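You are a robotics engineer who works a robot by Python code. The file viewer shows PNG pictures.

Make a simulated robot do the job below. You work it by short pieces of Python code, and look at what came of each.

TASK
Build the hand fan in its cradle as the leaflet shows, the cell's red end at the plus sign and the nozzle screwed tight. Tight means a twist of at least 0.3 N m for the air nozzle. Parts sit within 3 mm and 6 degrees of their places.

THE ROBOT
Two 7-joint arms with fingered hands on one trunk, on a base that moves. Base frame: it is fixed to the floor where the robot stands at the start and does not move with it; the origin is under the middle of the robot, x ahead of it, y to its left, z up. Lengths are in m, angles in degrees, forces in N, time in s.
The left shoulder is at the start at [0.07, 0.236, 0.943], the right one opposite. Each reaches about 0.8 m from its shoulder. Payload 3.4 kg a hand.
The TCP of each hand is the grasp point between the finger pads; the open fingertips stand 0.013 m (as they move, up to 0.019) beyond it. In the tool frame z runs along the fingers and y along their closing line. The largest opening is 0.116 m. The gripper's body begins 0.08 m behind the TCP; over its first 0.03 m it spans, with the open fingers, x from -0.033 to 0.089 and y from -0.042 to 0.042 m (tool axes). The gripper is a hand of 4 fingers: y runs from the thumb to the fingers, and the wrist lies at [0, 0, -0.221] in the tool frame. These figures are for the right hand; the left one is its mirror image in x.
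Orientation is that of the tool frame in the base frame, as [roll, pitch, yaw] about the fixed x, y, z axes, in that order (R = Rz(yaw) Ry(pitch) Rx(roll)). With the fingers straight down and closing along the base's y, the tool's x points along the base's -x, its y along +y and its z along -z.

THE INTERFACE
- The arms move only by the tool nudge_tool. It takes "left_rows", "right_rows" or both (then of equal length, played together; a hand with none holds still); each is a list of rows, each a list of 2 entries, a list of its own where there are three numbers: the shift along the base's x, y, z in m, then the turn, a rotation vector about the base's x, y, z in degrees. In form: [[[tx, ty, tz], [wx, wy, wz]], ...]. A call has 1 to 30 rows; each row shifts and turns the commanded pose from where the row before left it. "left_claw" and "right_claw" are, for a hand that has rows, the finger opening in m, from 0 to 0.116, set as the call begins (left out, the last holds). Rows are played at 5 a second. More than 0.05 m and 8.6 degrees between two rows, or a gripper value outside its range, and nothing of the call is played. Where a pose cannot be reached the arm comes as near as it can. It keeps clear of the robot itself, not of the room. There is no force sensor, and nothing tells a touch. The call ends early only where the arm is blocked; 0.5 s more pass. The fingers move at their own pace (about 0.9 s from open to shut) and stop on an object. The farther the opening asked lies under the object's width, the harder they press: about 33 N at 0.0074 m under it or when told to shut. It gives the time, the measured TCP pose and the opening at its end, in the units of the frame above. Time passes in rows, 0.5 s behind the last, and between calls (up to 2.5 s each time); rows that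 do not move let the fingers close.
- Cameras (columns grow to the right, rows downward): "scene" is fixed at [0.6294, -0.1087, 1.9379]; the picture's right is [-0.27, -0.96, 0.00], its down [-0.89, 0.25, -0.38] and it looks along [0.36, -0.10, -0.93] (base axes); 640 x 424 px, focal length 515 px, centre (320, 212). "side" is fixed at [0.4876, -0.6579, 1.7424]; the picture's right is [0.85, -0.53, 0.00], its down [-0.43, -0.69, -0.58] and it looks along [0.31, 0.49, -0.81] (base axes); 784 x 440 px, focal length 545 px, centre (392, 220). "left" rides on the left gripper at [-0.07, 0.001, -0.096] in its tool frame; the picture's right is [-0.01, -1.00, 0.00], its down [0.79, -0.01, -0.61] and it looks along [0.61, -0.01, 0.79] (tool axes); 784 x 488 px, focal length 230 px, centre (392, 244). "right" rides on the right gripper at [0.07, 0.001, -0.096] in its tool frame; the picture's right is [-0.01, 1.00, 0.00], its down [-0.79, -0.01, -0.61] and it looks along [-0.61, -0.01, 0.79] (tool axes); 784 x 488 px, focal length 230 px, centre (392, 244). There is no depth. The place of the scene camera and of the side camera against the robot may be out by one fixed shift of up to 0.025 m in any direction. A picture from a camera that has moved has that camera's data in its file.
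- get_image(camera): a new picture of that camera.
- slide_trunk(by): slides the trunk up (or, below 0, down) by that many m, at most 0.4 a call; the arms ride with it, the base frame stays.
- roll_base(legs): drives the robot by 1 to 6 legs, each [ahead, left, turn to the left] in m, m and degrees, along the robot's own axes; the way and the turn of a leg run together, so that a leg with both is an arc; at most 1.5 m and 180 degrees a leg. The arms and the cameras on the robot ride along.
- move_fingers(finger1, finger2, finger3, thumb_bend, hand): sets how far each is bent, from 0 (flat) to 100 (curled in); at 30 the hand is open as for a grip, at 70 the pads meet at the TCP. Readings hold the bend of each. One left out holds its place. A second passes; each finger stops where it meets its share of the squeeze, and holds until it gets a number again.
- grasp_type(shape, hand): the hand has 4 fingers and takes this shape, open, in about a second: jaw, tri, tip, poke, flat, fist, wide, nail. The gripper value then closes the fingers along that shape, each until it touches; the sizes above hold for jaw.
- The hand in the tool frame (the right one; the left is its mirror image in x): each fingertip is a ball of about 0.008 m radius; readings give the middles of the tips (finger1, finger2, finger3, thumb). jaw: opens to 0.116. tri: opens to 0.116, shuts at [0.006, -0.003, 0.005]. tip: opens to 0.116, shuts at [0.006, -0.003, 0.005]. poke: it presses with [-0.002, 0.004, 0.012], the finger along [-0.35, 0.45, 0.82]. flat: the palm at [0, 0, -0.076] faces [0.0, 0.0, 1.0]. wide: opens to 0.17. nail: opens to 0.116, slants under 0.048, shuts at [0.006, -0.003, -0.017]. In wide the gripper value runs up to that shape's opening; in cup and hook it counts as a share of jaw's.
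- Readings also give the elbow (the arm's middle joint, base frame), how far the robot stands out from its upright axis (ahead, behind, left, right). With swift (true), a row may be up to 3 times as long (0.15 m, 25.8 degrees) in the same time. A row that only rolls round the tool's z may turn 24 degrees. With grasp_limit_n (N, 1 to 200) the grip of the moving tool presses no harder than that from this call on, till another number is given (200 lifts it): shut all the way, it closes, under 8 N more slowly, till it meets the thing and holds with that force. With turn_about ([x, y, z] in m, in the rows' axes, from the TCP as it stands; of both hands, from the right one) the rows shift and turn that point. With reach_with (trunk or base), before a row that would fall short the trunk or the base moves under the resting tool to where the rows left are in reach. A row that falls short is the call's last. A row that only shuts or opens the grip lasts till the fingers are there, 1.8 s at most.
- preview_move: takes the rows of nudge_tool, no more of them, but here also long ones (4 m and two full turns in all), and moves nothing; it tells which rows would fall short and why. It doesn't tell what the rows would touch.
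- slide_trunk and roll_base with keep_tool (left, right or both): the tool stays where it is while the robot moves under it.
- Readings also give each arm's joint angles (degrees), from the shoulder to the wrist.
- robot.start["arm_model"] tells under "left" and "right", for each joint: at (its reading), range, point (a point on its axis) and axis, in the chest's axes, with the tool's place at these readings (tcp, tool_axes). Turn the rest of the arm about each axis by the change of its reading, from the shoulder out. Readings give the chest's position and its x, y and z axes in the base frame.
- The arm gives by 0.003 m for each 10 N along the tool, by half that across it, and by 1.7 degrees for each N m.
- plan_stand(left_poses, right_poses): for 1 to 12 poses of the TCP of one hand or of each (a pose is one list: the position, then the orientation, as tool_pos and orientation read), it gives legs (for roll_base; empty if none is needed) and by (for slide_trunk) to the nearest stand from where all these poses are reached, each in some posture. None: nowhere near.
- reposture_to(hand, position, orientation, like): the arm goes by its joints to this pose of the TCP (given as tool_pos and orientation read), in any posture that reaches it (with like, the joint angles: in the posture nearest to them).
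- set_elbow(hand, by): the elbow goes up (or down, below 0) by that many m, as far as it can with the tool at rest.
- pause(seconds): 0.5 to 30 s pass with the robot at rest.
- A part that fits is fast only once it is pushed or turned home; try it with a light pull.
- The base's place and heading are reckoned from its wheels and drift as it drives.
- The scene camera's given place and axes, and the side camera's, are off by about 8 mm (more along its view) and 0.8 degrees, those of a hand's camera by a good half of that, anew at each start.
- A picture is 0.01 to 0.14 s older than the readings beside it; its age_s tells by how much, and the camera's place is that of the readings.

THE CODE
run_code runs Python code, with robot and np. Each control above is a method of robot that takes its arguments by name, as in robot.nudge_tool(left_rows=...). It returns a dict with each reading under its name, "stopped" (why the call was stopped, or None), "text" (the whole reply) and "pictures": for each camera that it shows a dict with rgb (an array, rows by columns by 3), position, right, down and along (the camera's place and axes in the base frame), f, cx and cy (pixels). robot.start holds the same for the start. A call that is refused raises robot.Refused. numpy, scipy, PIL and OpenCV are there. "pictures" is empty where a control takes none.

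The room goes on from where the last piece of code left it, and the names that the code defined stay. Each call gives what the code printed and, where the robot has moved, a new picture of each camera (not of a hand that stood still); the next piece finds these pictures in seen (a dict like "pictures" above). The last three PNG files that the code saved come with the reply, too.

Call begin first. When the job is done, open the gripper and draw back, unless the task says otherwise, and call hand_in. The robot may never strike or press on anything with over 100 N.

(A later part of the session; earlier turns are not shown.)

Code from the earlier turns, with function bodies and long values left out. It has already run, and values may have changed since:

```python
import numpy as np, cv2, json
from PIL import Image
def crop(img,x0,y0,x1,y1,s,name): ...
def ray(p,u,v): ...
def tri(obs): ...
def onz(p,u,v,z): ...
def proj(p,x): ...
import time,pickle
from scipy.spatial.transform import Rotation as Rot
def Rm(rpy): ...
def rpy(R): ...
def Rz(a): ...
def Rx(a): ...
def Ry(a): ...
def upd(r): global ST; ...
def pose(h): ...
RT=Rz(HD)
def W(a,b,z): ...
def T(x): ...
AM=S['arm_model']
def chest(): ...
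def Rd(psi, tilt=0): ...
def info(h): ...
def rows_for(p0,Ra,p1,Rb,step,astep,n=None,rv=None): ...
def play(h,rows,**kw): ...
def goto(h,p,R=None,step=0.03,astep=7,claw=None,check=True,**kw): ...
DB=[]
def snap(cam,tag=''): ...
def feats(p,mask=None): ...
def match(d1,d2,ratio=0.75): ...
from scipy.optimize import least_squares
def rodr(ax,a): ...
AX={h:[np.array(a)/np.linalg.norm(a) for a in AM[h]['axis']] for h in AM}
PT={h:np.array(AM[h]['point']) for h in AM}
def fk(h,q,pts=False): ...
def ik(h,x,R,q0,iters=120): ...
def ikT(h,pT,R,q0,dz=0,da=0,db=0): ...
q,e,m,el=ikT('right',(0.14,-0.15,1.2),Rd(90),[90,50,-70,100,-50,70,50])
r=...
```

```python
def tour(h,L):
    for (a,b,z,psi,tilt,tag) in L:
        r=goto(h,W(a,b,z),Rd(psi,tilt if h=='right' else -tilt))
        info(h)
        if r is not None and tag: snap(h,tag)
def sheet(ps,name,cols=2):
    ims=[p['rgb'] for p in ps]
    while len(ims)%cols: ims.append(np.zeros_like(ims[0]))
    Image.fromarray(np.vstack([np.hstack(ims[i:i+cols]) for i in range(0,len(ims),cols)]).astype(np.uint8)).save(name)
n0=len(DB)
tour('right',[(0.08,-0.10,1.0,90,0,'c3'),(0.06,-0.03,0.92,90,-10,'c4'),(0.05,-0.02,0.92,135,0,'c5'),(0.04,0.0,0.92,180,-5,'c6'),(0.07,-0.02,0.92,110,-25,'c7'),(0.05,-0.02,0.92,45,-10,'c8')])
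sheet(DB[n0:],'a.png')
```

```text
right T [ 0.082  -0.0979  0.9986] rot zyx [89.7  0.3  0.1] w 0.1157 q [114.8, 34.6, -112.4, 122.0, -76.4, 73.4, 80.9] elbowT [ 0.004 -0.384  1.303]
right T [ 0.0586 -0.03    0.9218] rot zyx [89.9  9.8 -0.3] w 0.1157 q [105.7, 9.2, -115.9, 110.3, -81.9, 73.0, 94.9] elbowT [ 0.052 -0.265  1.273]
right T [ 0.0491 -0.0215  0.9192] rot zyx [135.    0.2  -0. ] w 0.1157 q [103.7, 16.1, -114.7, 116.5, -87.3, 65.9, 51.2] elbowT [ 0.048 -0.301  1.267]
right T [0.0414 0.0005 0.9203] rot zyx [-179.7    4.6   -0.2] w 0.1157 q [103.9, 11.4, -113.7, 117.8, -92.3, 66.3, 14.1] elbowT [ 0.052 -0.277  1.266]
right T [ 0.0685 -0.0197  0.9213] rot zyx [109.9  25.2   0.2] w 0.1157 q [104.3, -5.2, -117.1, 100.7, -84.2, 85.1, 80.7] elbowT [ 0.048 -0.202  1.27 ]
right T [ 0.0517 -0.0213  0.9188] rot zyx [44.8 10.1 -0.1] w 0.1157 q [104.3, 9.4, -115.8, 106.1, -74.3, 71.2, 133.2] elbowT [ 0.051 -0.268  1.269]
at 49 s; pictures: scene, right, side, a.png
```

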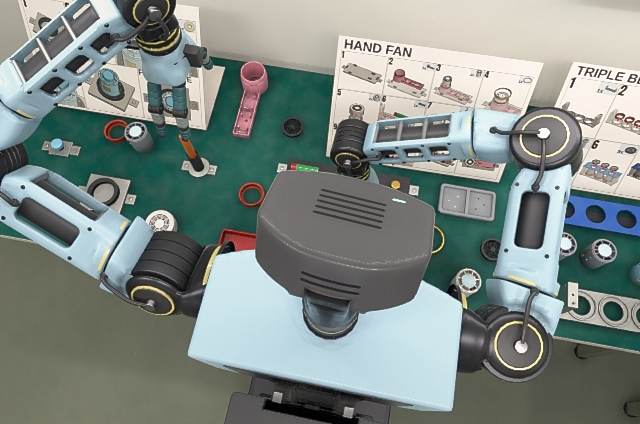

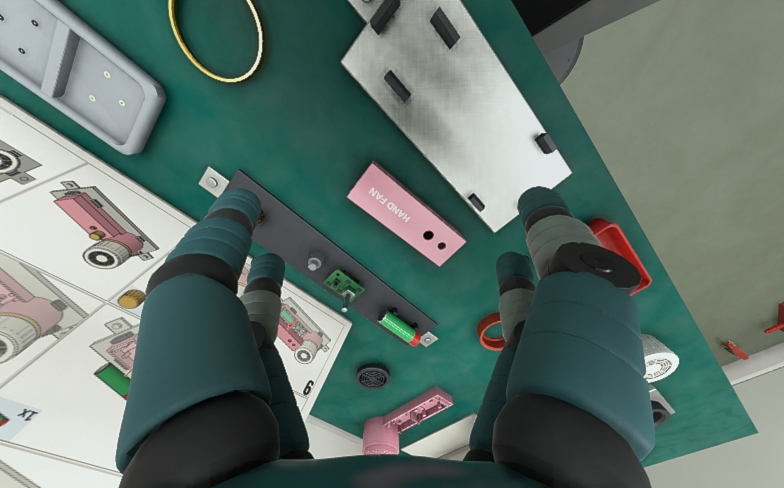

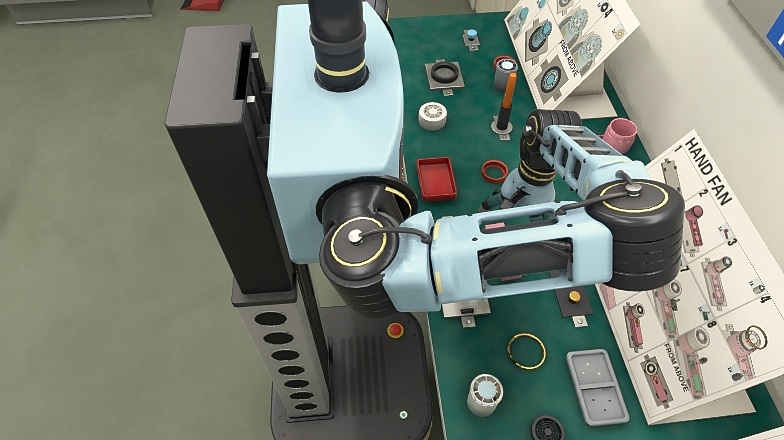

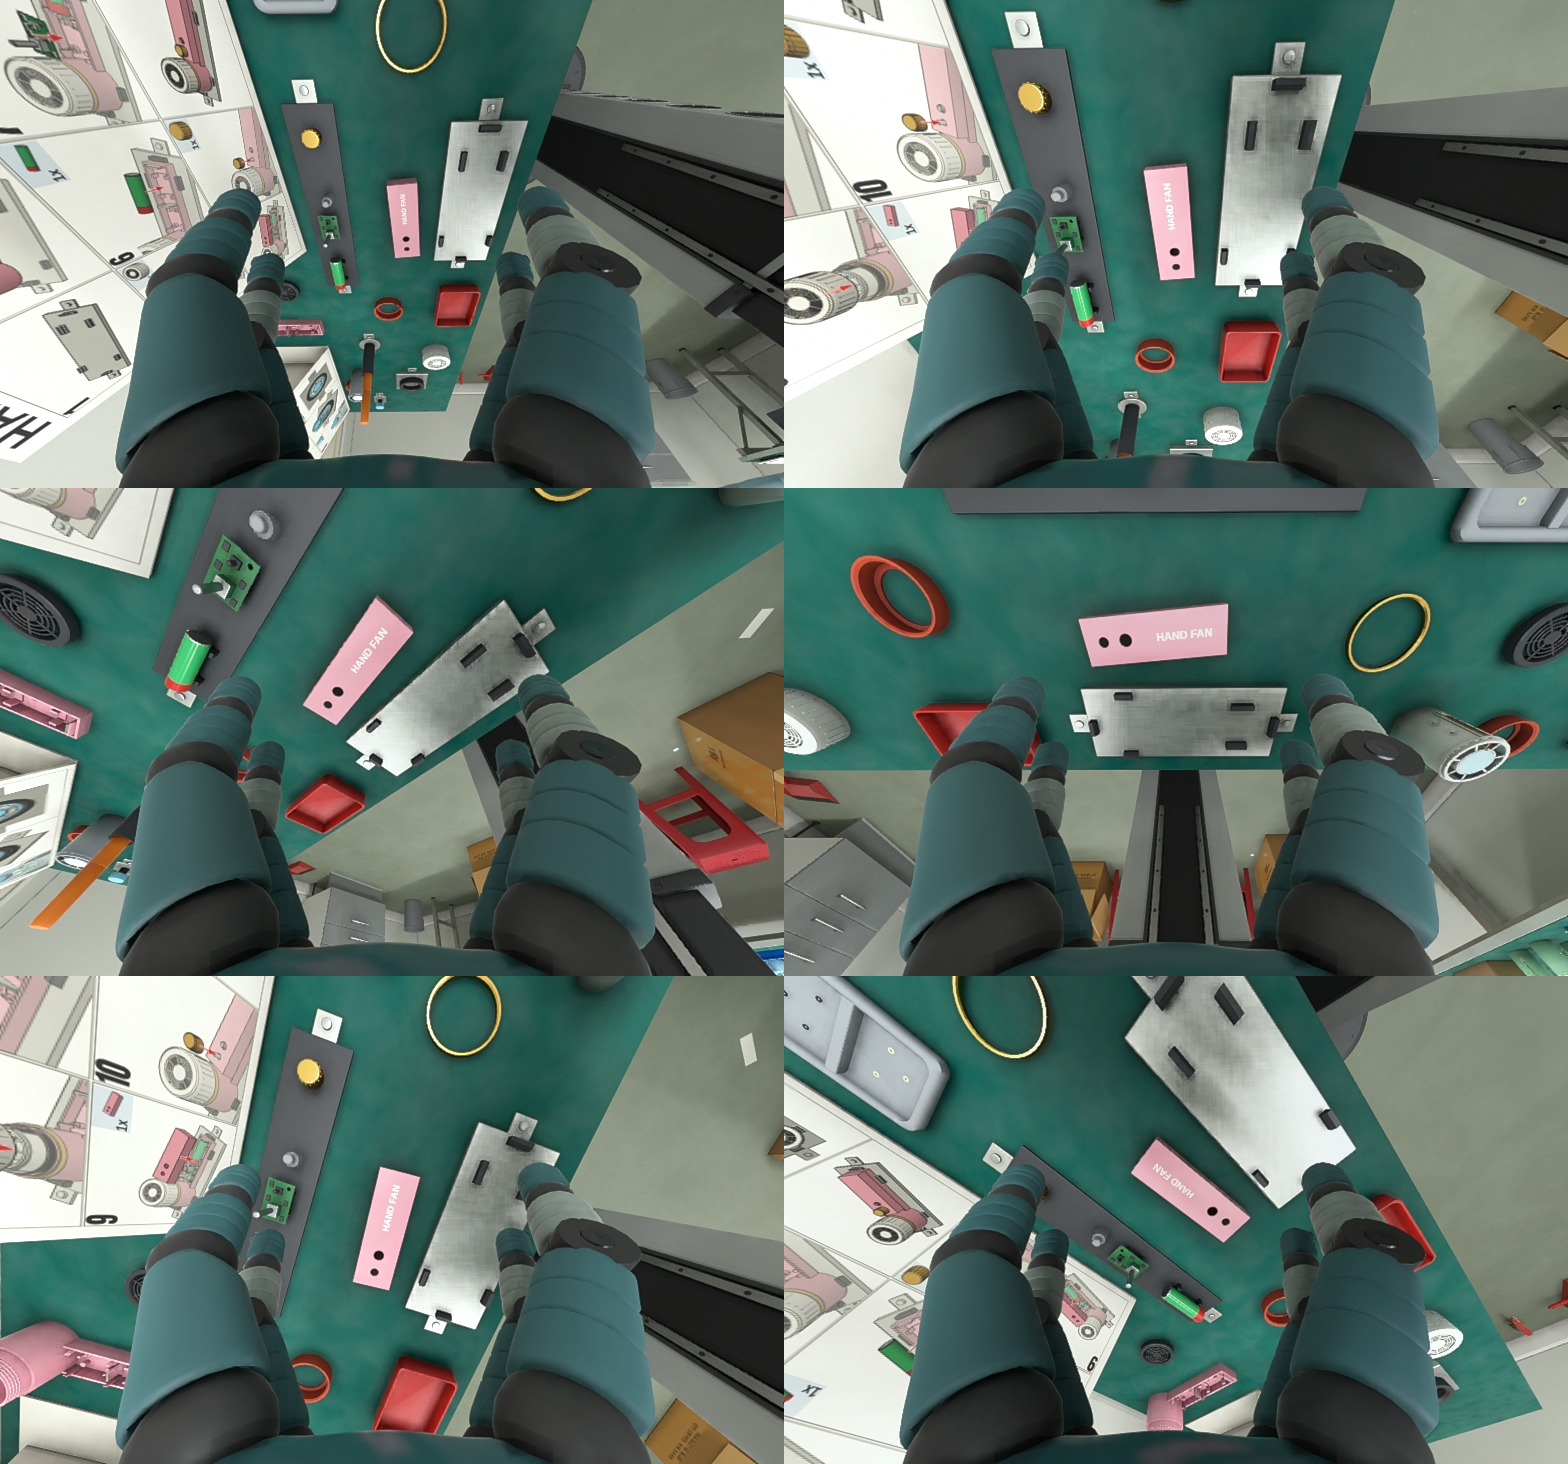

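```python
tour('right',[(0.06,-0.28,1.02,90,0,'c9')])
n0=len(DB)
tour('left',[(0.08,0.16,1.03,90,0,'l0'),(0.06,0.03,0.92,90,-10,'l1'),(0.05,0.02,0.92,45,0,'l2'),(0.04,0.0,0.92,0,-5,'l3'),(0.04,0.0,0.92,-60,-5,'l4'),(0.07,0.02,0.92,70,-25,'l5'),(0.05,0.02,0.93,135,-10,'l6'),(0.08,0.07,0.98,150,10,'l7')])
sheet(DB[n0:],'a.png')
pickle.dump(DB,open('db.pkl','wb'))
```

```text
right T [ 0.0597 -0.2805  1.0198] rot zyx [90.1 -0.5 -0.1] w 0.1157 q [125.7, 77.9, -120.5, 134.6, -81.6, 87.9, 53.9] elbowT [-0.144 -0.509  1.247]
left T [0.0773 0.1597 1.0299] rot zyx [89.8 -0.3 -0.1] w 0.1157 q [133.1, 51.3, -126.7, 130.3, -70.8, 73.6, 68.2] elbowT [-0.058  0.423  1.329]
left T [0.0619 0.0298 0.9201] rot zyx [90.1 -9.7  0.2] w 0.1157 q [113.9, 9.8, -124.1, 113.7, -76.4, 64.3, 92.9] elbowT [0.046 0.244 1.309]
left T [0.0497 0.02   0.9208] rot zyx [44.9  0.  -0.5] w 0.1157 q [111.6, 18.5, -121.7, 120.9, -83.9, 58.8, 50.6] elbowT [0.042 0.286 1.295]
left T [0.0398 0.0008 0.9193] rot zyx [ 0.3 -5.1  0.3] w 0.1157 q [111.4, 12.8, -120.5, 122.3, -90.0, 59.5, 16.1] elbowT [0.048 0.258 1.302]
left T [0.0412 0.0005 0.9211] rot zyx [-60.1  -4.8  -0.3] w 0.1157 q [110.8, 17.6, -120.6, 123.2, -88.8, 55.8, -48.6] elbowT [0.043 0.283 1.296]
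left T [0.0686 0.0198 0.9184] rot zyx [ 70.  -25.2   0.4] w 0.1157 q [109.0, -2.3, -121.0, 105.7, -81.6, 80.3, 81.2] elbowT [0.052 0.185 1.288]
left T [0.0508 0.0183 0.9314] rot zyx [135.3 -10.1  -0.1] w 0.1157 q [110.3, 12.8, -119.8, 111.0, -71.0, 67.5, 132.5] elbowT [0.048 0.257 1.292]
left T [0.0798 0.0697 0.9777] rot zyx [149.8  10.3   0. ] w 0.1157 q [125.1, 34.2, -125.9, 131.9, -86.7, 55.8, 151.0] elbowT [-0.004  0.358  1.336]
at 71 s; pictures: scene, right, left, side, a.png
```

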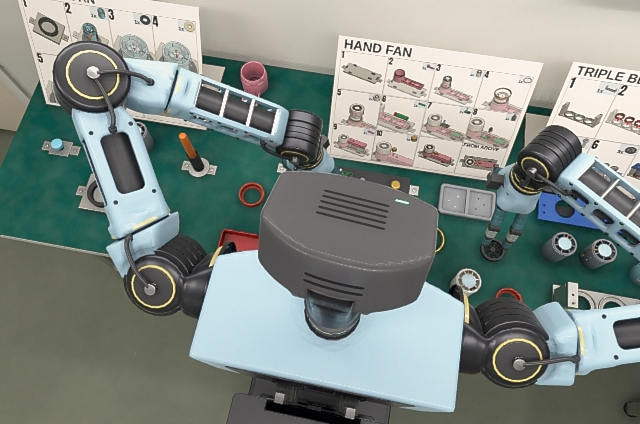

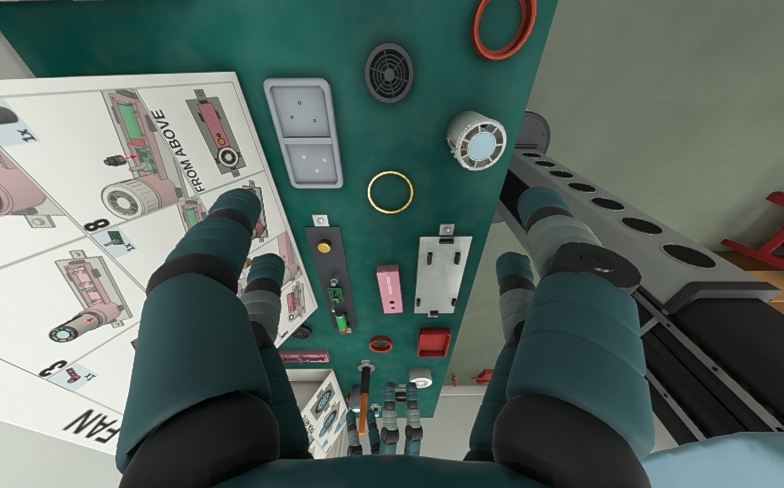

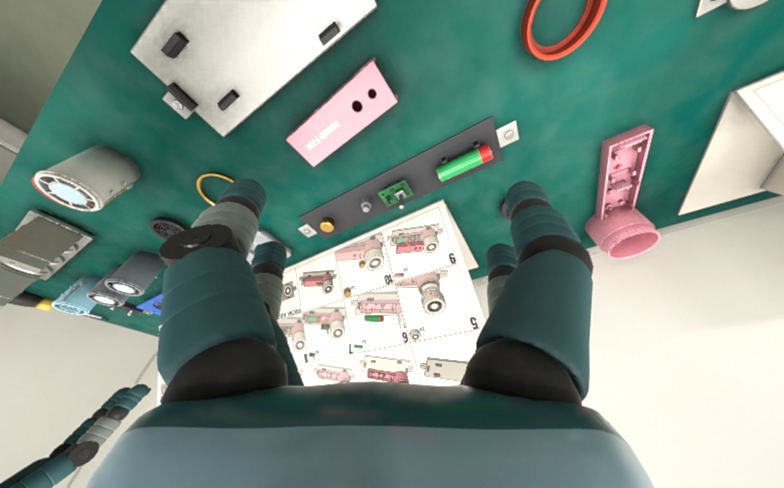

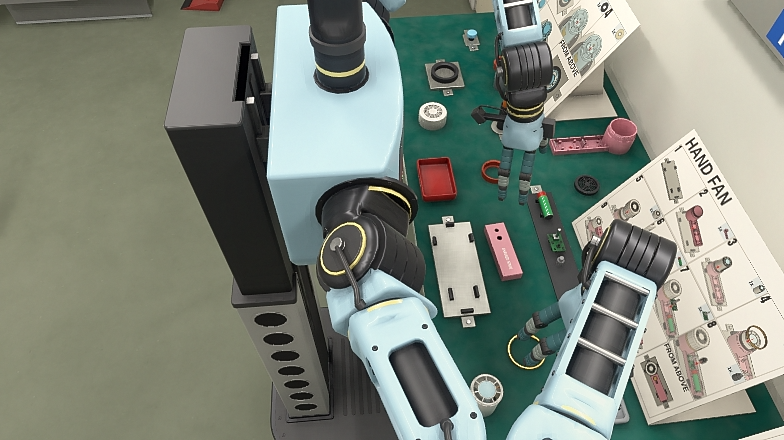

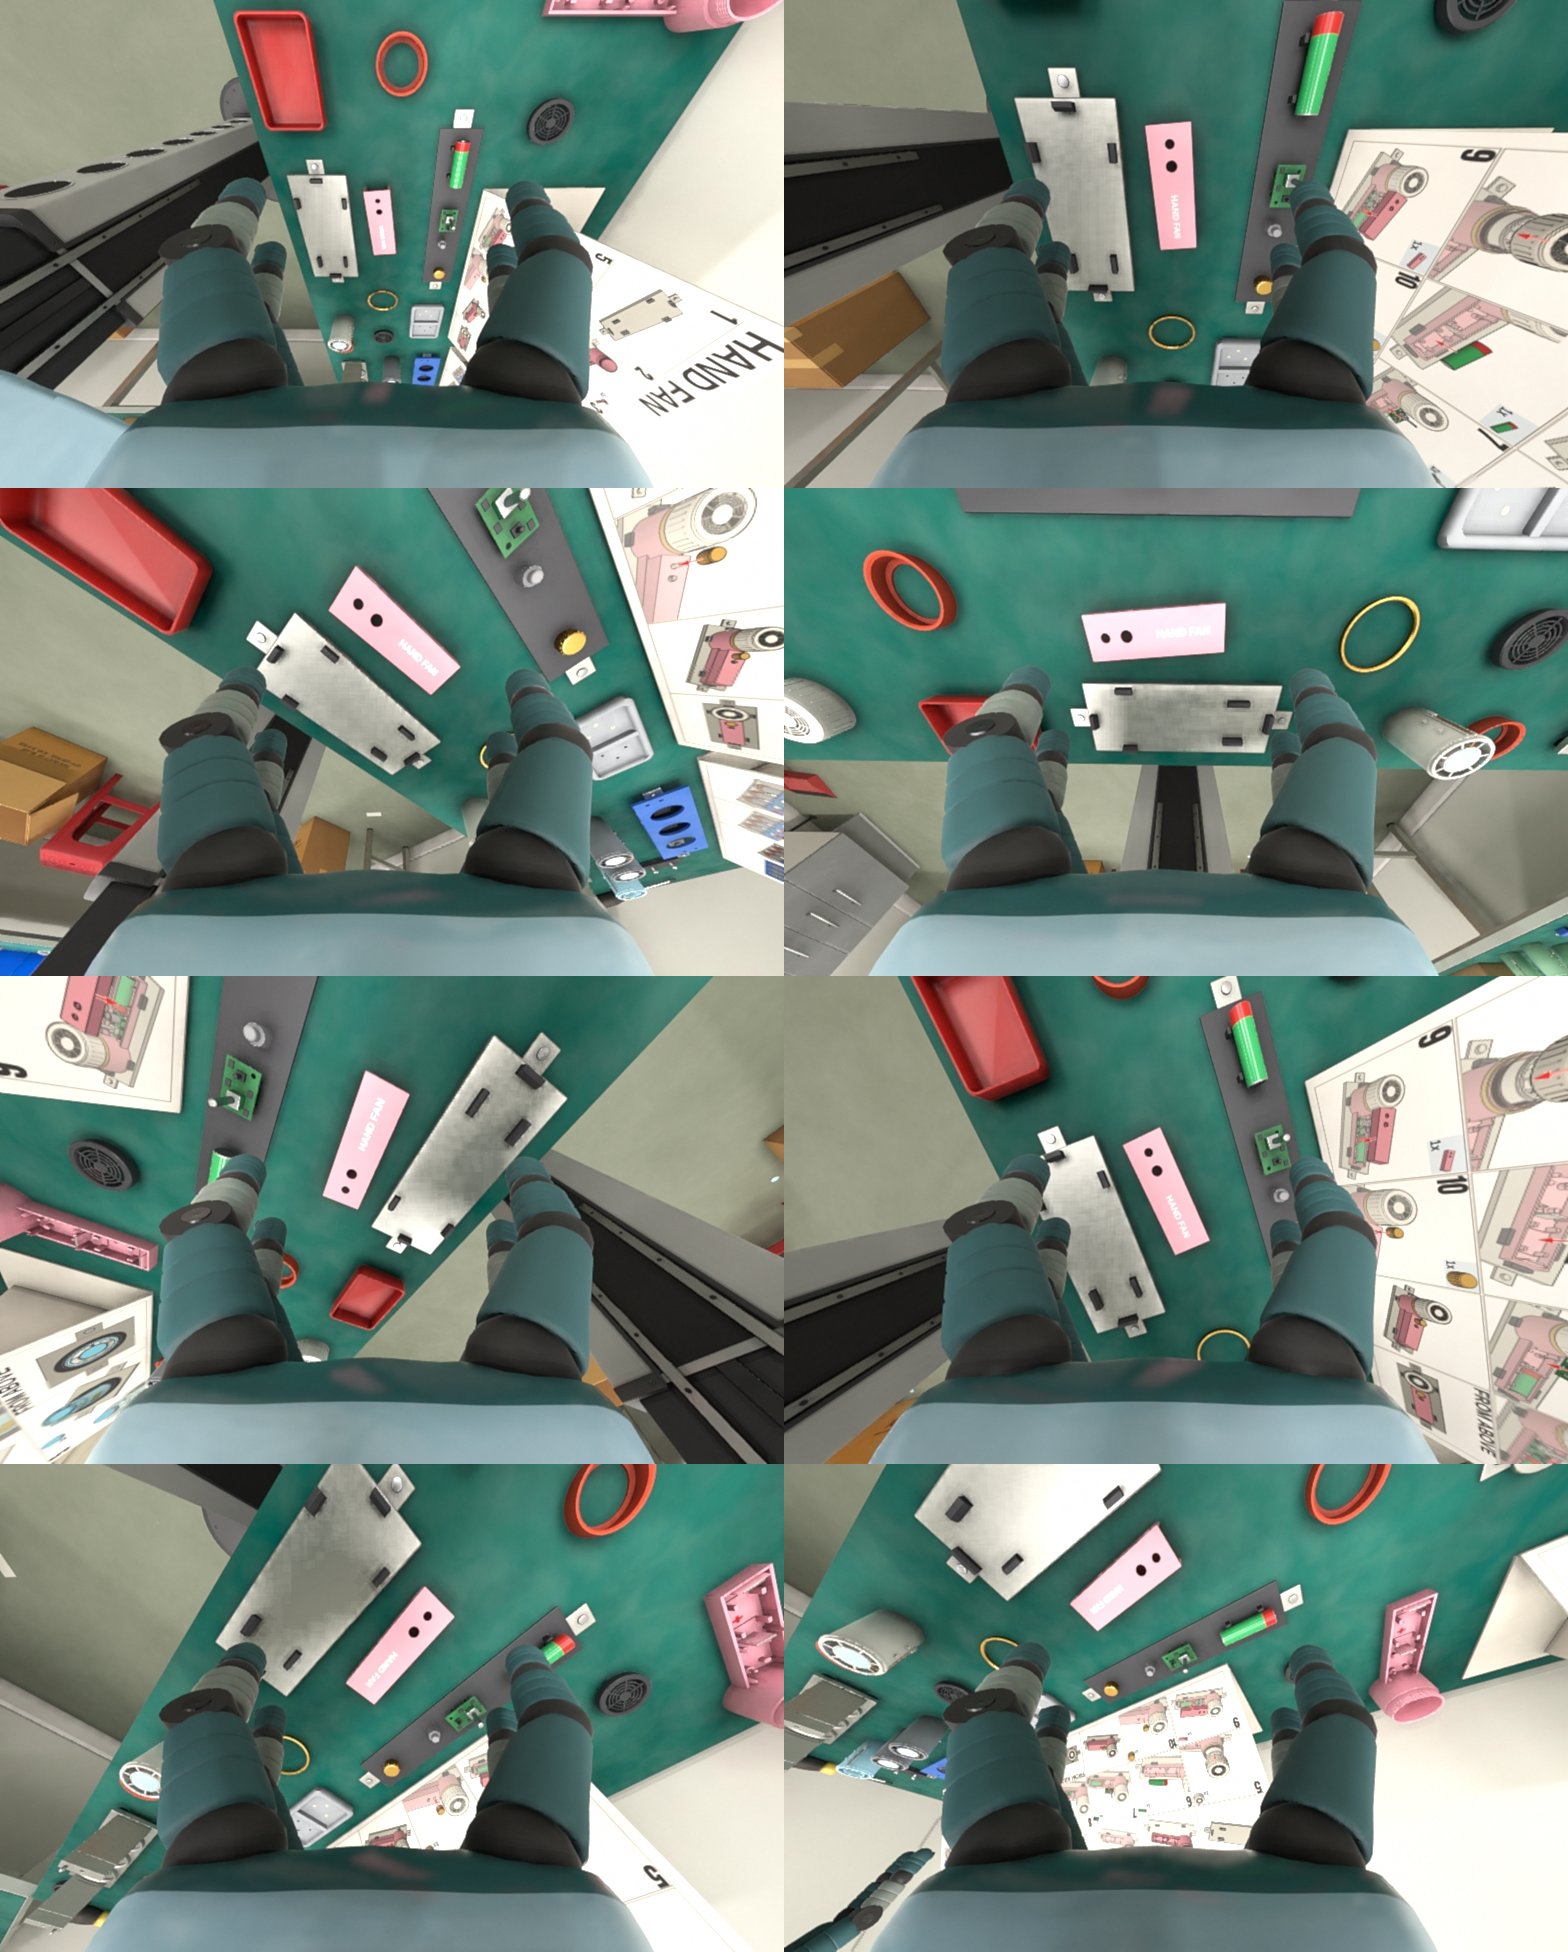

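```python
def camR(p): return np.array([p['right'],p['down'],p['along']]).T
for i,p in enumerate(DB):
    print(i,p['cam'],p['tag'],p['tR'].T@(p['position']-p['tp']),rpy(p['tR'].T@camR(p)).round(2),p['f'])
tg={p['tag']:p for p in DB}
print(T(tri([(tg['c4'],1175-784,252),(tg['c6'],1126-784,640-488),(tg['c7'],379,1255-976),(tg['c8'],1212-784,1211-976),(tg['c5'],338,691-488)])[0]))
print(T(tri([(tg['l1'],1171-784,166),(tg['l3'],1127-784,637-488),(tg['l4'],351,1174-976),(tg['l2'],376,620-488),(tg['l6'],414,1632-1464)])[0]))
print(T(tri([(tg['c4'],1232-784,75),(tg['c6'],1286-784,688-488),(tg['c7'],478,1123-976),(tg['c8'],1126-784,1039-976)])[0]))
print(T(tri([(tg['c4'],1006-784,12),(tg['c3'],292,80),(tg['c7'],318,1009-976),(tg['c8'],982-784,1160-976)])[0]))
```

```text
0 right leaf0 [ 0.071   0.0009 -0.097 ] [-37.42  -0.04  90.49] 230.4
1 right leaf1 [ 0.0701  0.0006 -0.0979] [-37.37   0.    90.58] 230.4
2 right leaf2 [ 0.071   0.0001 -0.0961] [-37.36   0.06  90.44] 230.4
3 right c0 [ 0.0712  0.002  -0.0956] [-37.32   0.12  90.55] 230.4
4 right c1 [ 0.0694  0.0013 -0.0968] [-37.3    0.09  90.66] 230.4
5 right c2 [ 0.0694  0.0013 -0.0968] [-37.3    0.09  90.66] 230.4
6 right c3 [ 0.0705  0.001  -0.0972] [-37.42  -0.04  90.38] 230.4
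7 right c4 [ 0.0694  0.0023 -0.0971] [-37.32  -0.03  90.38] 230.4
8 right c5 [ 0.0694  0.0014 -0.0962] [-37.21   0.01  90.29] 230.4
9 right c6 [ 0.0679  0.001  -0.0954] [-37.23   0.06  90.56] 230.4
10 right c7 [ 0.0688  0.0017 -0.0966] [-37.23   0.03  90.55] 230.4
11 right c8 [ 0.0704  0.0033 -0.0974] [-37.35   0.15  90.52] 230.4
12 right c9 [ 0.0677  0.002  -0.097 ] [-37.24   0.04  90.57] 230.4
13 left l0 [-0.0697  0.0028 -0.0973] [-37.42  -0.02 -90.48] 230.4
14 left l1 [-0.068   0.0019 -0.0954] [-37.42  -0.01 -90.46] 230.4
15 left l2 [-0.0684 -0.001  -0.0962] [-37.36  -0.   -90.51] 230.4
16 left l3 [-0.0698 -0.0001 -0.0977] [-37.47   0.02 -90.52] 230.4
17 left l4 [-0.0703 -0.0014 -0.0955] [-37.43  -0.17 -90.54] 230.4
18 left l5 [-0.0693  0.0013 -0.0979] [-37.5   -0.13 -90.53] 230.4
19 left l6 [-0.0692  0.0017 -0.0955] [-37.54  -0.04 -90.55] 230.4
20 left l7 [-0.0694  0.001  -0.0963] [-37.33  -0.04 -90.5 ] 230.4
[0.0596 0.0457 0.8031]
[0.0586 0.0443 0.7947]
[ 0.008  -0.1171  0.7868]
[ 0.1902 -0.16    0.7859]
at 71 s; pictures: none, as the robot has not moved
```

```python
CAL={'left':np.zeros(6),'right':np.zeros(6)}   # correction in camera frame: t, rotvec
FS={'left':1.0,'right':1.0}
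def cam(p):
    # corrected camera: position and axes in T frame
    R=camR(p);u,s,vt=np.linalg.svd(R);R=u@vt;o=np.array(p['position'],float);f=p['f']
    if p.get('cam') in CAL:
        c=CAL[p['cam']];o=o+R@c[:3];R=R@Rot.from_rotvec(c[3:]).as_matrix();f=f*FS[p['cam']]
    o=T(o);R=RT.T@R
    if 'fix' in p:
        Rf,tf=p['fix'];o=Rf@o+tf;R=Rf@R
    return o,R,f
def pj(p,X):
    o,R,f=cam(p);x=(np.asarray(X,float)-o)@R
    return np.stack([p['cx']+f*x[...,0]/x[...,2],p['cy']+f*x[...,1]/x[...,2]],-1)
def ry(p,u,v):
    o,R,f=cam(p);d=R@np.array([(u-p['cx'])/f,(v-p['cy'])/f,1]);return o,d/np.linalg.norm(d)
def oz(p,u,v,z):
    o,d=ry(p,u,v);return o+d*(z-o[2])/d[2]
def tr(obs):
    A=np.zeros((3,3));b=np.zeros(3);R=[]
    for p,u,v in obs:
        o,d=ry(p,u,v);M=np.eye(3)-np.outer(d,d);A+=M;b+=M@o;R.append((o,M))
    x=np.linalg.solve(A,b)
    return x,np.array([np.linalg.norm(M@(x-o)) for o,M in R])
def warp(p,c,e1,e2,w,h,res,img=None,interp=cv2.INTER_CUBIC):
    U,V=np.meshgrid((np.arange(w)-(w-1)/2)*res,(np.arange(h)-(h-1)/2)*res)
    X=np.asarray(c)+U[...,None]*np.asarray(e1)+V[...,None]*np.asarray(e2)
    uv=(pj(p,X)-0.5).astype(np.float32)
    return cv2.remap(p['rgb'] if img is None else img,uv[...,0],uv[...,1],interp)
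E1=np.array([0,-1.,0]);E2=np.array([-1.,0,0])   # picture right=-b, down=-a
def ortho(p,a,b,z,wb,wa,res=0.00025,grid=0.01):
    w=int(wb/res);h=int(wa/res);im=warp(p,(a,b,z),E1,E2,w,h,res).copy()
    if grid:
        for g in np.arange(np.ceil((b-wb/2)/grid),(b+wb/2)/grid):
            x=int(round((b-g*grid)/res+(w-1)/2));cv2.line(im,(x,0),(x,8),(255,255,0),1);cv2.line(im,(x,h-8),(x,h),(255,255,0),1)
            cv2.putText(im,'%d'%round(g*grid*1000),(x-10,20),0,0.35,(255,255,0),1)
            for g2 in np.arange(np.ceil((a-wa/2)/grid),(a+wa/2)/grid):
                y=int(round((a-g2*grid)/res+(h-1)/2));cv2.circle(im,(x,y),1,(0,255,255),-1)
        for g in np.arange(np.ceil((a-wa/2)/grid),(a+wa/2)/grid):
            y=int(round((a-g*grid)/res+(h-1)/2));cv2.line(im,(0,y),(8,y),(255,255,0),1)
            cv2.putText(im,'%d'%round(g*grid*1000),(10,y+4),0,0.35,(255,255,0),1)
    return im
def tile(ims,name,cols=2):
    ims=list(ims)
    while len(ims)%cols: ims.append(np.zeros_like(ims[0]))
    Image.fromarray(np.vstack([np.hstack(ims[i:i+cols]) for i in range(0,len(ims),cols)]).astype(np.uint8)).save(name)
tile([ortho(tg[t],0.065,-0.03,0.785,0.44,0.32,0.0006,0.02) for t in ['c4','c6','l1','l4']],'a.png')
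```

```text
at 71 s; pictures: a.png
```

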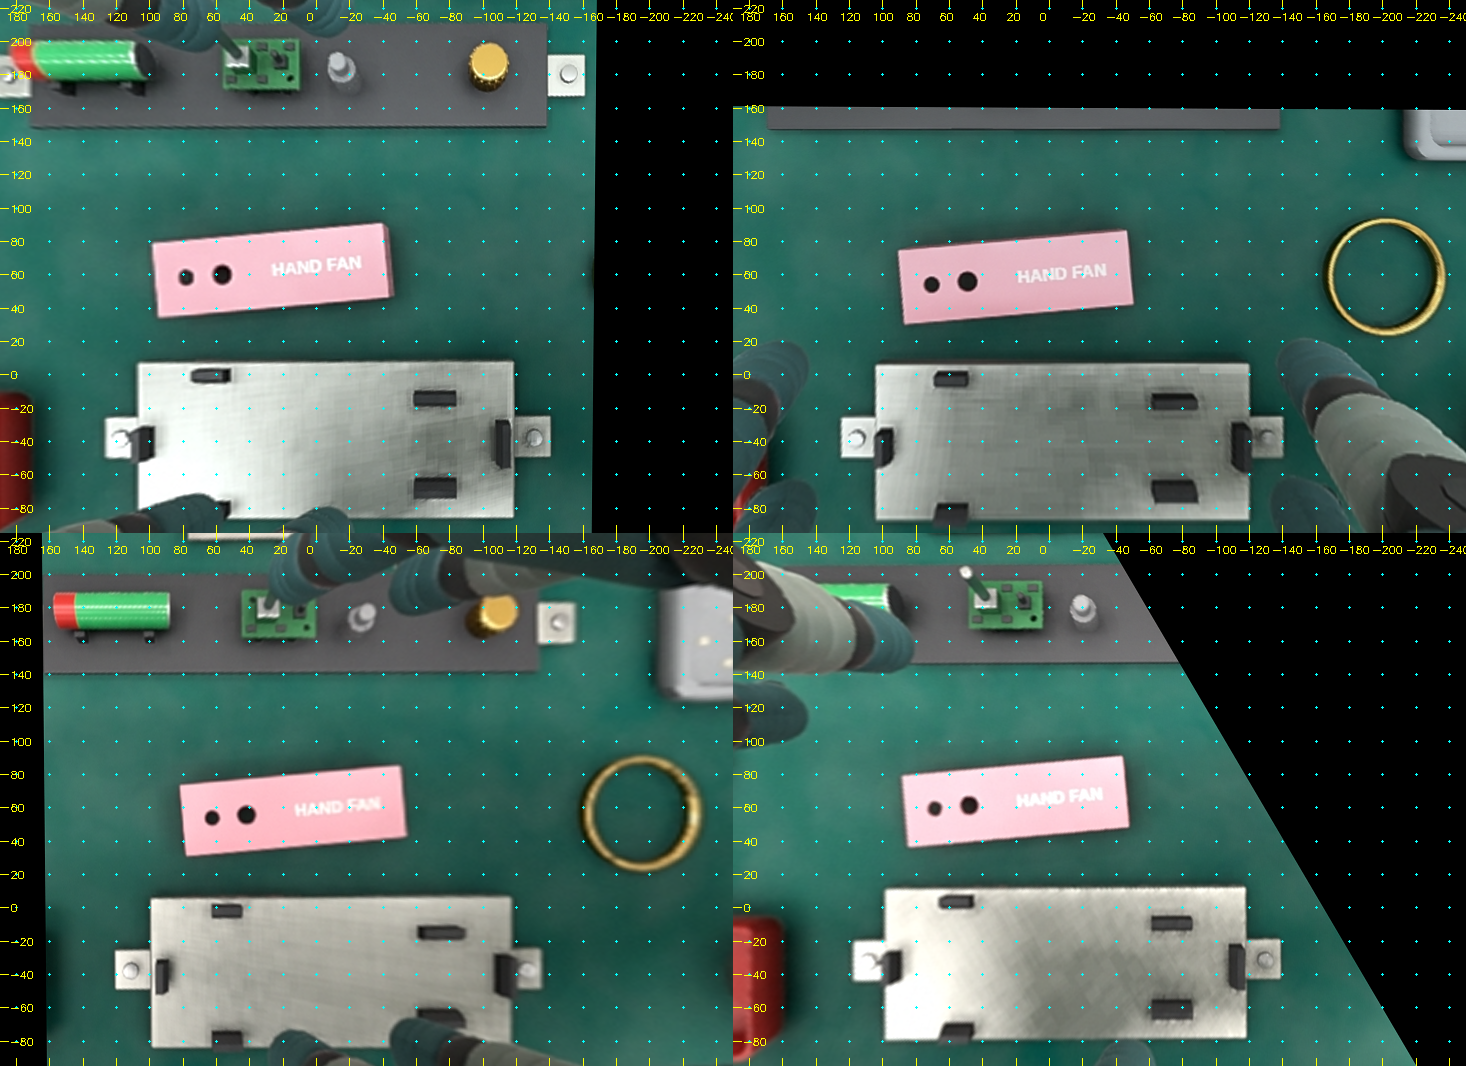

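```python
from scipy.sparse import lil_matrix
def gray(p):
    if 'g' not in p: p['g']=cv2.cvtColor(p['rgb'],cv2.COLOR_RGB2GRAY).astype(np.float32)
    return p['g']
def subpk(m):
    _,mx,_,(x,y)=cv2.minMaxLoc(m)
    if x==0 or y==0 or x==m.shape[1]-1 or y==m.shape[0]-1: return None
    dx=0.5*(m[y,x-1]-m[y,x+1])/(m[y,x-1]-2*m[y,x]+m[y,x+1]-1e-12);dy=0.5*(m[y-1,x]-m[y+1,x])/(m[y-1,x]-2*m[y,x]+m[y+1,x]-1e-12)
    return x+dx-(m.shape[1]-1)/2,y+dy-(m.shape[0]-1)/2,mx
def pxres(p,X,e1,e2):
    o,R,f=cam(p)
    if (X-o)@R[:,2]<0.02: return 9
    u=pj(p,X)
    if not(12<u[0]<772 and 12<u[1]<460): return 9
    J=np.c_[pj(p,X+1e-3*e1)-u,pj(p,X+1e-3*e2)-u]/1e-3
    return 1/np.linalg.svd(J)[1][1]
HM={}
for h in ['left','right']:
    m=np.zeros((488,784),np.uint8)
    if h=='right':
        polys=[[(112,488),(142,280),(215,186),(262,186),(288,255),(315,460),(465,455),(493,250),(515,184),(562,184),(645,270),(660,488)]]
        polys=[[(112,488),(142,280),(215,183),(265,183),(290,255),(318,455),(463,455),(492,250),(513,181),(562,181),(646,268),(662,488)]]
    else: polys=[[(75,488),(152,400),(155,240),(220,175),(270,175),(290,245),(308,380),(455,380),(483,245),(503,177),(548,177),(598,255),(595,400),(660,488)]]
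    cv2.fillPoly(m,[np.array(x) for x in polys],1);HM[h]=m
def occl(p,X,e1,e2,r):
    for s1,s2 in [(0,0),(1,1),(1,-1),(-1,1),(-1,-1)]:
        u=pj(p,X+r*(s1*e1+s2*e2)).astype(int)
        if not(0<=u[0]<784 and 0<=u[1]<488) or HM[p['cam']][u[1],u[0]]: return True
    return False
def track(L,views,srch=0.008,thr=0.8):
    obs=[]
    for li,(X,e1,e2,r) in enumerate(L):
        vs=[(pxres(p,X,e1,e2),i) for i,p in views];vs=sorted(v for v in vs if v[0]<0.0035 and not occl(DB[v[1]],X,e1,e2,r))
        if len(vs)<3: continue
        res=0.0004;n=int(r/res)*2+1;s=int(srch/res)
        ref=warp(DB[vs[0][1]],X,e1,e2,n,n,res,gray(DB[vs[0][1]]))
        if ref.std()<6: continue
        o=[]
        for pr,i in vs:
            im=warp(DB[i],X,e1,e2,n+2*s,n+2*s,res,gray(DB[i]))
            rf=cv2.GaussianBlur(ref,(0,0),max(0.3,0.4*np.sqrt(max(pr**2-vs[0][0]**2,0))/res))
            k=subpk(cv2.matchTemplate(im,rf,cv2.TM_CCOEFF_NORMED))
            if k and k[2]>thr: o.append((li,i,*pj(DB[i],X+res*(k[0]*e1+k[1]*e2))))
        if len(o)>=3: obs+=o
    return obs
L=[(np.array(x),E1,E2,r) for x,r in [((0.0585,0.067,0.80),0.009),((0.0595,0.045,0.80),0.009),((0.063,-0.008,0.80),0.014),((0.008,-0.118,0.787),0.008),((0.008,0.102,0.787),0.008),((-0.085,-0.118,0.787),0.008),((-0.085,0.102,0.787),0.008),((-0.038,0.118,0.784),0.014),((-0.038,-0.134,0.784),0.014),((0.176,-0.15,0.784),0.015),((0.176,0.18,0.784),0.015),((0.146,-0.137,0.785),0.008),((0.146,0.166,0.785),0.008),((0.057,-0.2,0.783),0.04)]]
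for t,uv,z,r in [('l0',(551,120),0.79,0.02),('c9',(389,72),0.79,0.02),('c9',(310,160),0.785,0.02),('c9',(300,108),0.785,0.02)]:
    L.append((oz(tg[t],*uv,z),E1,E2,r));print(L[-1][0])
eL2=-np.array([0.6067,0,1]);eL2/=np.linalg.norm(eL2)
for b in np.arange(-0.33,0.08,0.03):
    for z in np.arange(0.81,1.02,0.026):
        L.append((np.array([0.1965+0.008+0.6067*(z-0.77),b,z]),E1,eL2,0.014))
views=[(i,p) for i,p in enumerate(DB) if i!=5]
obs=track(L,views);print(len(obs))
def ba(obs,L,freef=False,useTool=False):
    obs=np.array(obs);li=obs[:,0].astype(int);vi=obs[:,1].astype(int);ids=sorted(set(li));mp={l:k for k,l in enumerate(ids)};lk=np.array([mp[l] for l in li])
    x0=np.r_[CAL['left'],CAL['right'],FS['left']-1,FS['right']-1,np.concatenate([L[l][0] for l in ids])]
    def f(x):
        CAL['left']=x[:6];CAL['right']=x[6:12];FS['left']=1+x[12];FS['right']=1+x[13];X=x[14:].reshape(-1,3);r=np.zeros((len(obs),2))
        for v in set(vi):
            k=vi==v;r[k]=pj(DB[v],X[lk[k]])-obs[k,2:4]
        return np.r_[r.ravel(),x[12:14]*(1 if freef else 1e5)]
    sp=lil_matrix((2*len(obs)+2,len(x0)));sp[:,:14]=1
    for n,k in enumerate(lk): sp[2*n:2*n+2,14+3*k:17+3*k]=1
    s=least_squares(f,x0,jac_sparsity=sp,loss='soft_l1',f_scale=0.3,x_scale='jac',max_nfev=60,tr_solver='lsmr',tr_options={'atol':1e-10,'btol':1e-10})
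    r=f(s.x)[:-2].reshape(-1,2);X=s.x[14:].reshape(-1,3)
    for l in ids: L[l]=(X[mp[l]],*L[l][1:])
    print('med res',np.median(np.linalg.norm(r,axis=1)),{h:np.r_[CAL[h][:3]*1e3,np.degrees(CAL[h][3:])].round(2) for h in CAL},FS)
    return r,vi
r_,vi=ba(obs,L)
obs=track(L,views,0.004);print(len(obs));r_,vi=ba(obs,L)
for v in sorted(set(vi)): print(v,DB[v]['tag'],(vi==v).sum(),np.median(r_[vi==v],0).round(2),np.median(np.linalg.norm(r_[vi==v],axis=1)).round(2))
for l in L[:18]: print(l[0])
```

```text
[0.2831 0.1775 0.79  ]
[ 0.0615 -0.3435  0.79  ]
[ 0.1752 -0.2443  0.785 ]
[ 0.1732 -0.3083  0.785 ]
445
med res 0.5238968708122358 {'left': array([ 3.42,  1.72,  0.75, -0.08, -0.18, -0.2 ]), 'right': array([ 0.27, -4.24,  8.22, -0.16,  0.19, -0.08])} {'left': np.float64(1.0000000079437925), 'right': np.float64(1.0000000228584065)}
543
med res 0.587461672071905 {'left': array([ 3.58,  1.74,  1.65,  0.04, -0.16, -0.3 ]), 'right': array([-0.51, -4.79,  8.99, -0.17,  0.36, -0.11])} {'left': np.float64(1.0000000121276749), 'right': np.float64(0.9999999974763301)}
0 leaf0 63 [ 0.14 -0.19] 0.5
1 leaf1 39 [-0.25 -0.47] 0.67
2 leaf2 16 [0.98 0.51] 1.58
3 c0 44 [-0.41  0.76] 0.84
4 c1 40 [-0.18  0.18] 0.36
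6 c3 35 [0.95 0.04] 1.01
7 c4 23 [ 0.29 -0.09] 0.33
8 c5 11 [-0.47  0.43] 0.54
9 c6 7 [0.46 0.68] 1.05
10 c7 23 [-0.11 -1.17] 1.22
11 c8 21 [-0.31  0.11] 0.71
12 c9 23 [ 0.2  -0.04] 0.23
13 l0 14 [0.55 0.41] 0.76
14 l1 24 [ 0.6  -0.05] 0.97
15 l2 24 [-0.27 -0.32] 0.84
16 l3 7 [0.3  0.37] 0.49
17 l4 15 [-0.12  0.19] 0.33
18 l5 40 [-0.12 -0.1 ] 0.44
19 l6 16 [-0.54 -0.05] 0.67
20 l7 58 [0.04 0.07] 0.26
[0.0572 0.0665 0.8009]
[0.0584 0.0444 0.8006]
[ 0.0627 -0.0099  0.8008]
[ 0.0103 -0.1161  0.7876]
[0.011  0.0997 0.7892]
[-0.079  -0.1172  0.7879]
[-0.0839  0.102   0.7872]
[-0.0364  0.1158  0.7851]
[-0.0343 -0.1321  0.7838]
[ 0.1706 -0.1463  0.7824]
[0.1773 0.1798 0.7846]
[ 0.1442 -0.1346  0.7831]
[0.1432 0.1648 0.7846]
[ 0.057 -0.2    0.783]
[0.2713 0.1676 0.7911]
[ 0.0615 -0.3435  0.79  ]
[ 0.1715 -0.2377  0.786 ]
[ 0.1732 -0.3083  0.785 ]
at 71 s; pictures: none, as the robot has not moved
```

```python
def setfix(p,d):
    # small correction about the camera centre: d=(t, rotvec) in T frame
    p.pop('fix',None);o,_,_=cam(p);Rf=Rot.from_rotvec(d[3:]).as_matrix();p['fix']=(Rf,o+d[:3]-Rf@o);p['d']=np.array(d)
def ba2(obs,L,st=0.0007,sr=0.0017,sp_=0.25,freef=False,cal=True):
    obs=np.array(obs);li=obs[:,0].astype(int);vi=obs[:,1].astype(int);ids=sorted(set(li));mp={l:k for k,l in enumerate(ids)};lk=np.array([mp[l] for l in li]);vs=sorted(set(vi))
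    nv=len(vs);x=np.r_[CAL['left'],CAL['right'],FS['left']-1,FS['right']-1,np.concatenate([DB[v].get('d',np.zeros(6)) for v in vs]),np.concatenate([L[l][0] for l in ids])];x00=x.copy()
    n0=14+6*nv;pw=np.r_[np.tile([1/.006]*3+[1/.01]*3,2),[1e2 if freef else 1e6]*2,np.tile([1/st]*3+[1/sr]*3,nv)]
    def f(x):
        CAL['left']=x[:6].copy();CAL['right']=x[6:12].copy();FS['left']=1+x[12];FS['right']=1+x[13];X=x[n0:].reshape(-1,3);r=np.zeros((len(obs),2))
        for j,v in enumerate(vs):
            setfix(DB[v],x[14+6*j:20+6*j]);k=vi==v;r[k]=pj(DB[v],X[lk[k]])-obs[k,2:4]
        return r
    for it in range(12):
        r=f(x);J=np.zeros((len(obs),2,len(x)))
        for c in range(14):
            y=x.copy();y[c]+=1e-6;J[:,:,c]=(f(y)-r)/1e-6
        for c in range(6):
            y=x.copy();y[14+c:n0:6]+=1e-6;D=(f(y)-r)/1e-6
            for j,v in enumerate(vs): k=vi==v;J[k,:,14+6*j+c]=D[k]
        for c in range(3):
            y=x.copy();y[n0+c::3]+=1e-6;D=(f(y)-r)/1e-6;J[np.arange(len(obs)),:,n0+3*lk+c]=D
        w=1/sp_/np.sqrt(1+(np.linalg.norm(r,axis=1)/(2*sp_))**2)
        Jw=(J*w[:,None,None]).reshape(-1,len(x));rw=(r*w[:,None]).ravel()
        H=Jw.T@Jw+np.eye(len(x));g=Jw.T@rw;H[np.arange(n0),np.arange(n0)]+=pw**2;g[:n0]+=pw**2*x[:n0]
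        x=x-np.linalg.solve(H,g)
    r=f(x);X=x[n0:].reshape(-1,3);sd=np.sqrt(np.diag(np.linalg.inv(H)))
    for l in ids: L[l]=(X[mp[l]],*L[l][1:])
    print('med res',np.median(np.linalg.norm(r,axis=1)),{h:np.r_[CAL[h][:3]*1e3,np.degrees(CAL[h][3:])].round(2) for h in CAL},FS,'sd',(sd[:14]*1e3).round(2))
    return r,vi
r_,vi=ba2(obs,L);obs=track(L,views,0.004);r_,vi=ba2(obs,L,freef=True);r_,vi=ba2(obs,L)
NOM={h:np.mean([p['tR'].T@(p['position']-p['tp']) for p in DB if p['cam']==h],0) for h in CAL};print(NOM)
for v in sorted(set(vi)):
    p=DB[v];dt=RT.T@(p['tp']+p['tR']@NOM[p['cam']]-p['position'])
    print(v,p['tag'],(vi==v).sum(),np.median(np.linalg.norm(r_[vi==v],axis=1)).round(2),(p['d'][:3]*1e3).round(2),np.degrees(p['d'][3:]).round(2),'tool-cam',(dt*1e3).round(2))
for l in L[:18]: print(l[0])
```

```text
med res 0.08003900275754401 {'left': array([ 3.38,  1.56,  1.16,  0.05, -0.17, -0.16]), 'right': array([ 0.23, -4.11,  9.3 ,  0.01,  0.19, -0.09])} {'left': np.float64(1.0000000003000327), 'right': np.float64(1.000000000453343)} sd [0.32 0.51 0.62 0.82 0.95 1.2  0.28 0.5  0.55 0.72 0.93 1.05 0.   0.  ]
med res 0.06334972474813838 {'left': array([ 3.38,  1.62,  1.08,  0.05, -0.17, -0.15]), 'right': array([ 0.23, -4.06,  9.13,  0.01,  0.19, -0.08])} {'left': np.float64(1.000062697457568), 'right': np.float64(1.0004849570547263)} sd [0.32 0.51 0.66 0.85 0.96 1.2  0.28 0.5  0.58 0.74 0.94 1.05 1.   1.05]
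med res 0.06471021174193452 {'left': array([ 3.39,  1.63,  1.07,  0.05, -0.18, -0.15]), 'right': array([ 0.25, -4.04,  9.22,  0.01,  0.19, -0.09])} {'left': np.float64(0.9999999999740387), 'right': np.float64(1.000000000426614)} sd [0.32 0.51 0.62 0.82 0.95 1.2  0.28 0.5  0.55 0.71 0.93 1.05 0.   0.  ]
{'left': array([-0.0693,  0.0008, -0.0965]), 'right': array([ 0.0697,  0.0014, -0.0967])}
0 leaf0 63 0.05 [-0.17 -0.17  0.19] [ 0.04  0.02 -0.02] tool-cam [1.31 0.59 0.28]
1 leaf1 39 0.04 [ 0.39 -0.35 -1.14] [-0.07 -0.01 -0.02] tool-cam [ 1.06  0.81 -0.64]
2 leaf2 16 0.04 [0.02 0.51 0.3 ] [ 0.04 -0.02 -0.02] tool-cam [0.54 1.38 1.3 ]
3 c0 44 0.06 [ 0.97 -0.52  0.36] [-0.05 -0.03  0.03] tool-cam [ 1.67 -0.55  0.82]
4 c1 40 0.05 [ 0.11 -0.24  0.17] [-0.01 -0.04 -0.02] tool-cam [-0.35 -0.09 -0.07]
6 c3 36 0.07 [-1.09  0.33  0.06] [-0.01  0.05 -0.04] tool-cam [-0.42  0.75 -0.55]
7 c4 23 0.05 [ 0.16 -0.23 -0.42] [ 0.01  0.06 -0.02] tool-cam [ 0.84 -0.35 -0.37]
8 c5 11 0.08 [0.11 0.22 0.32] [-0.   -0.   -0.11] tool-cam [ 0.15 -0.23  0.52]
9 c6 7 0.06 [ 0.08 -0.49  1.32] [-0.01  0.01  0.04] tool-cam [ 1.72 -0.42  1.46]
10 c7 23 0.06 [ 0.21 -0.95 -0.09] [-0.05 -0.01  0.05] tool-cam [ 0.51 -0.67  0.46]
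11 c8 21 0.09 [ 0.66 -0.45 -0.43] [-0.07  0.02  0.13] tool-cam [ 1.71 -0.95 -0.79]
12 c9 25 0.08 [-0.25  0.06 -0.49] [ 0.05  0.06 -0.  ] tool-cam [ 0.53 -1.99 -0.33]
13 l0 16 0.15 [ 0.58 -0.7  -0.64] [-0.03 -0.04  0.09] tool-cam [ 1.98 -0.45 -0.86]
14 l1 27 0.06 [0.04 0.46 0.45] [ 0.03 -0.04 -0.01] tool-cam [1.16 1.09 1.28]
15 l2 23 0.1 [-0.57  1.56  0.67] [ 0.03  0.04 -0.03] tool-cam [-0.65  1.89  0.27]
16 l3 7 0.08 [-0.61 -0.3  -0.47] [ 0.02  0.   -0.02] tool-cam [-0.44  0.86 -1.24]
17 l4 15 0.07 [-0.3   0.77  0.02] [-0.03 -0.02 -0.04] tool-cam [1.32 2.02 0.84]
18 l5 39 0.05 [ 0.74 -0.28 -0.94] [ 0.09  0.   -0.02] tool-cam [ 0.65  0.34 -1.3 ]
19 l6 16 0.14 [-0.64  0.28  0.59] [-0.03  0.01 -0.04] tool-cam [0.7  0.55 0.94]
20 l7 58 0.1 [-0.43  0.48  0.17] [-0.03 -0.09  0.08] tool-cam [0.23 0.17 0.24]
[0.0572 0.0671 0.7993]
[0.0584 0.0448 0.7993]
[ 0.0626 -0.0099  0.8   ]
[ 0.0101 -0.1161  0.7873]
[0.0107 0.1009 0.7869]
[-0.0798 -0.117   0.7873]
[-0.0834  0.1022  0.7871]
[-0.0367  0.1172  0.7828]
[-0.0348 -0.132   0.7832]
[ 0.1703 -0.1467  0.7824]
[0.1783 0.181  0.7829]
[ 0.1441 -0.1349  0.7834]
[0.1442 0.1663 0.7822]
[ 0.0568 -0.1989  0.7856]
[0.2721 0.1674 0.791 ]
[ 0.0615 -0.3435  0.79  ]
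[ 0.1716 -0.2383  0.7864]
[ 0.1732 -0.3083  0.785 ]
at 71 s; pictures: none, as the robot has not moved
```

```python
print('orange top',tr([(tg['c3'],365,422),(tg['c5'],38,925-488)]))
print('orange base',oz(tg['c3'],369,343,0.785),oz(tg['c4'],1131-784,402,0.785))
print('nozzle',tr([(tg['c3'],436,360),(tg['c4'],1223-784,433)]))
print('leaf L corner',oz(tg['l4'],152,1294-976,0.78))
print('handle end',oz(tg['l7'],1427-784,1592-1464,0.793))
tour('left',[(0.12,0.20,1.05,90,0,'l8'),(0.22,0.26,1.05,120,0,'l9')])
```

```text
orange top (array([0.1374, 0.3736, 0.9396]), array([0.0015, 0.0015]))
orange base [0.1393 0.3634 0.785 ] [0.1389 0.3578 0.785 ]
nozzle (array([-0.0141,  0.3453,  0.8364]), array([0.0006, 0.0006]))
leaf L corner [0.2444 0.3906 0.78  ]
handle end [0.2331 0.3034 0.793 ]
left T [0.1204 0.2006 1.0511] rot zyx [90.2  0.4  0.2] w 0.1157 q [130.7, 56.7, -123.8, 120.8, -70.6, 80.8, 56.9] elbowT [-0.071  0.439  1.311]
left T [0.2189 0.2587 1.049 ] rot zyx [119.9  -0.4  -0.2] w 0.1157 q [123.1, 50.7, -123.3, 94.9, -70.5, 82.2, 67.4] elbowT [-0.039  0.418  1.302]
at 75 s; pictures: scene, left, side
```

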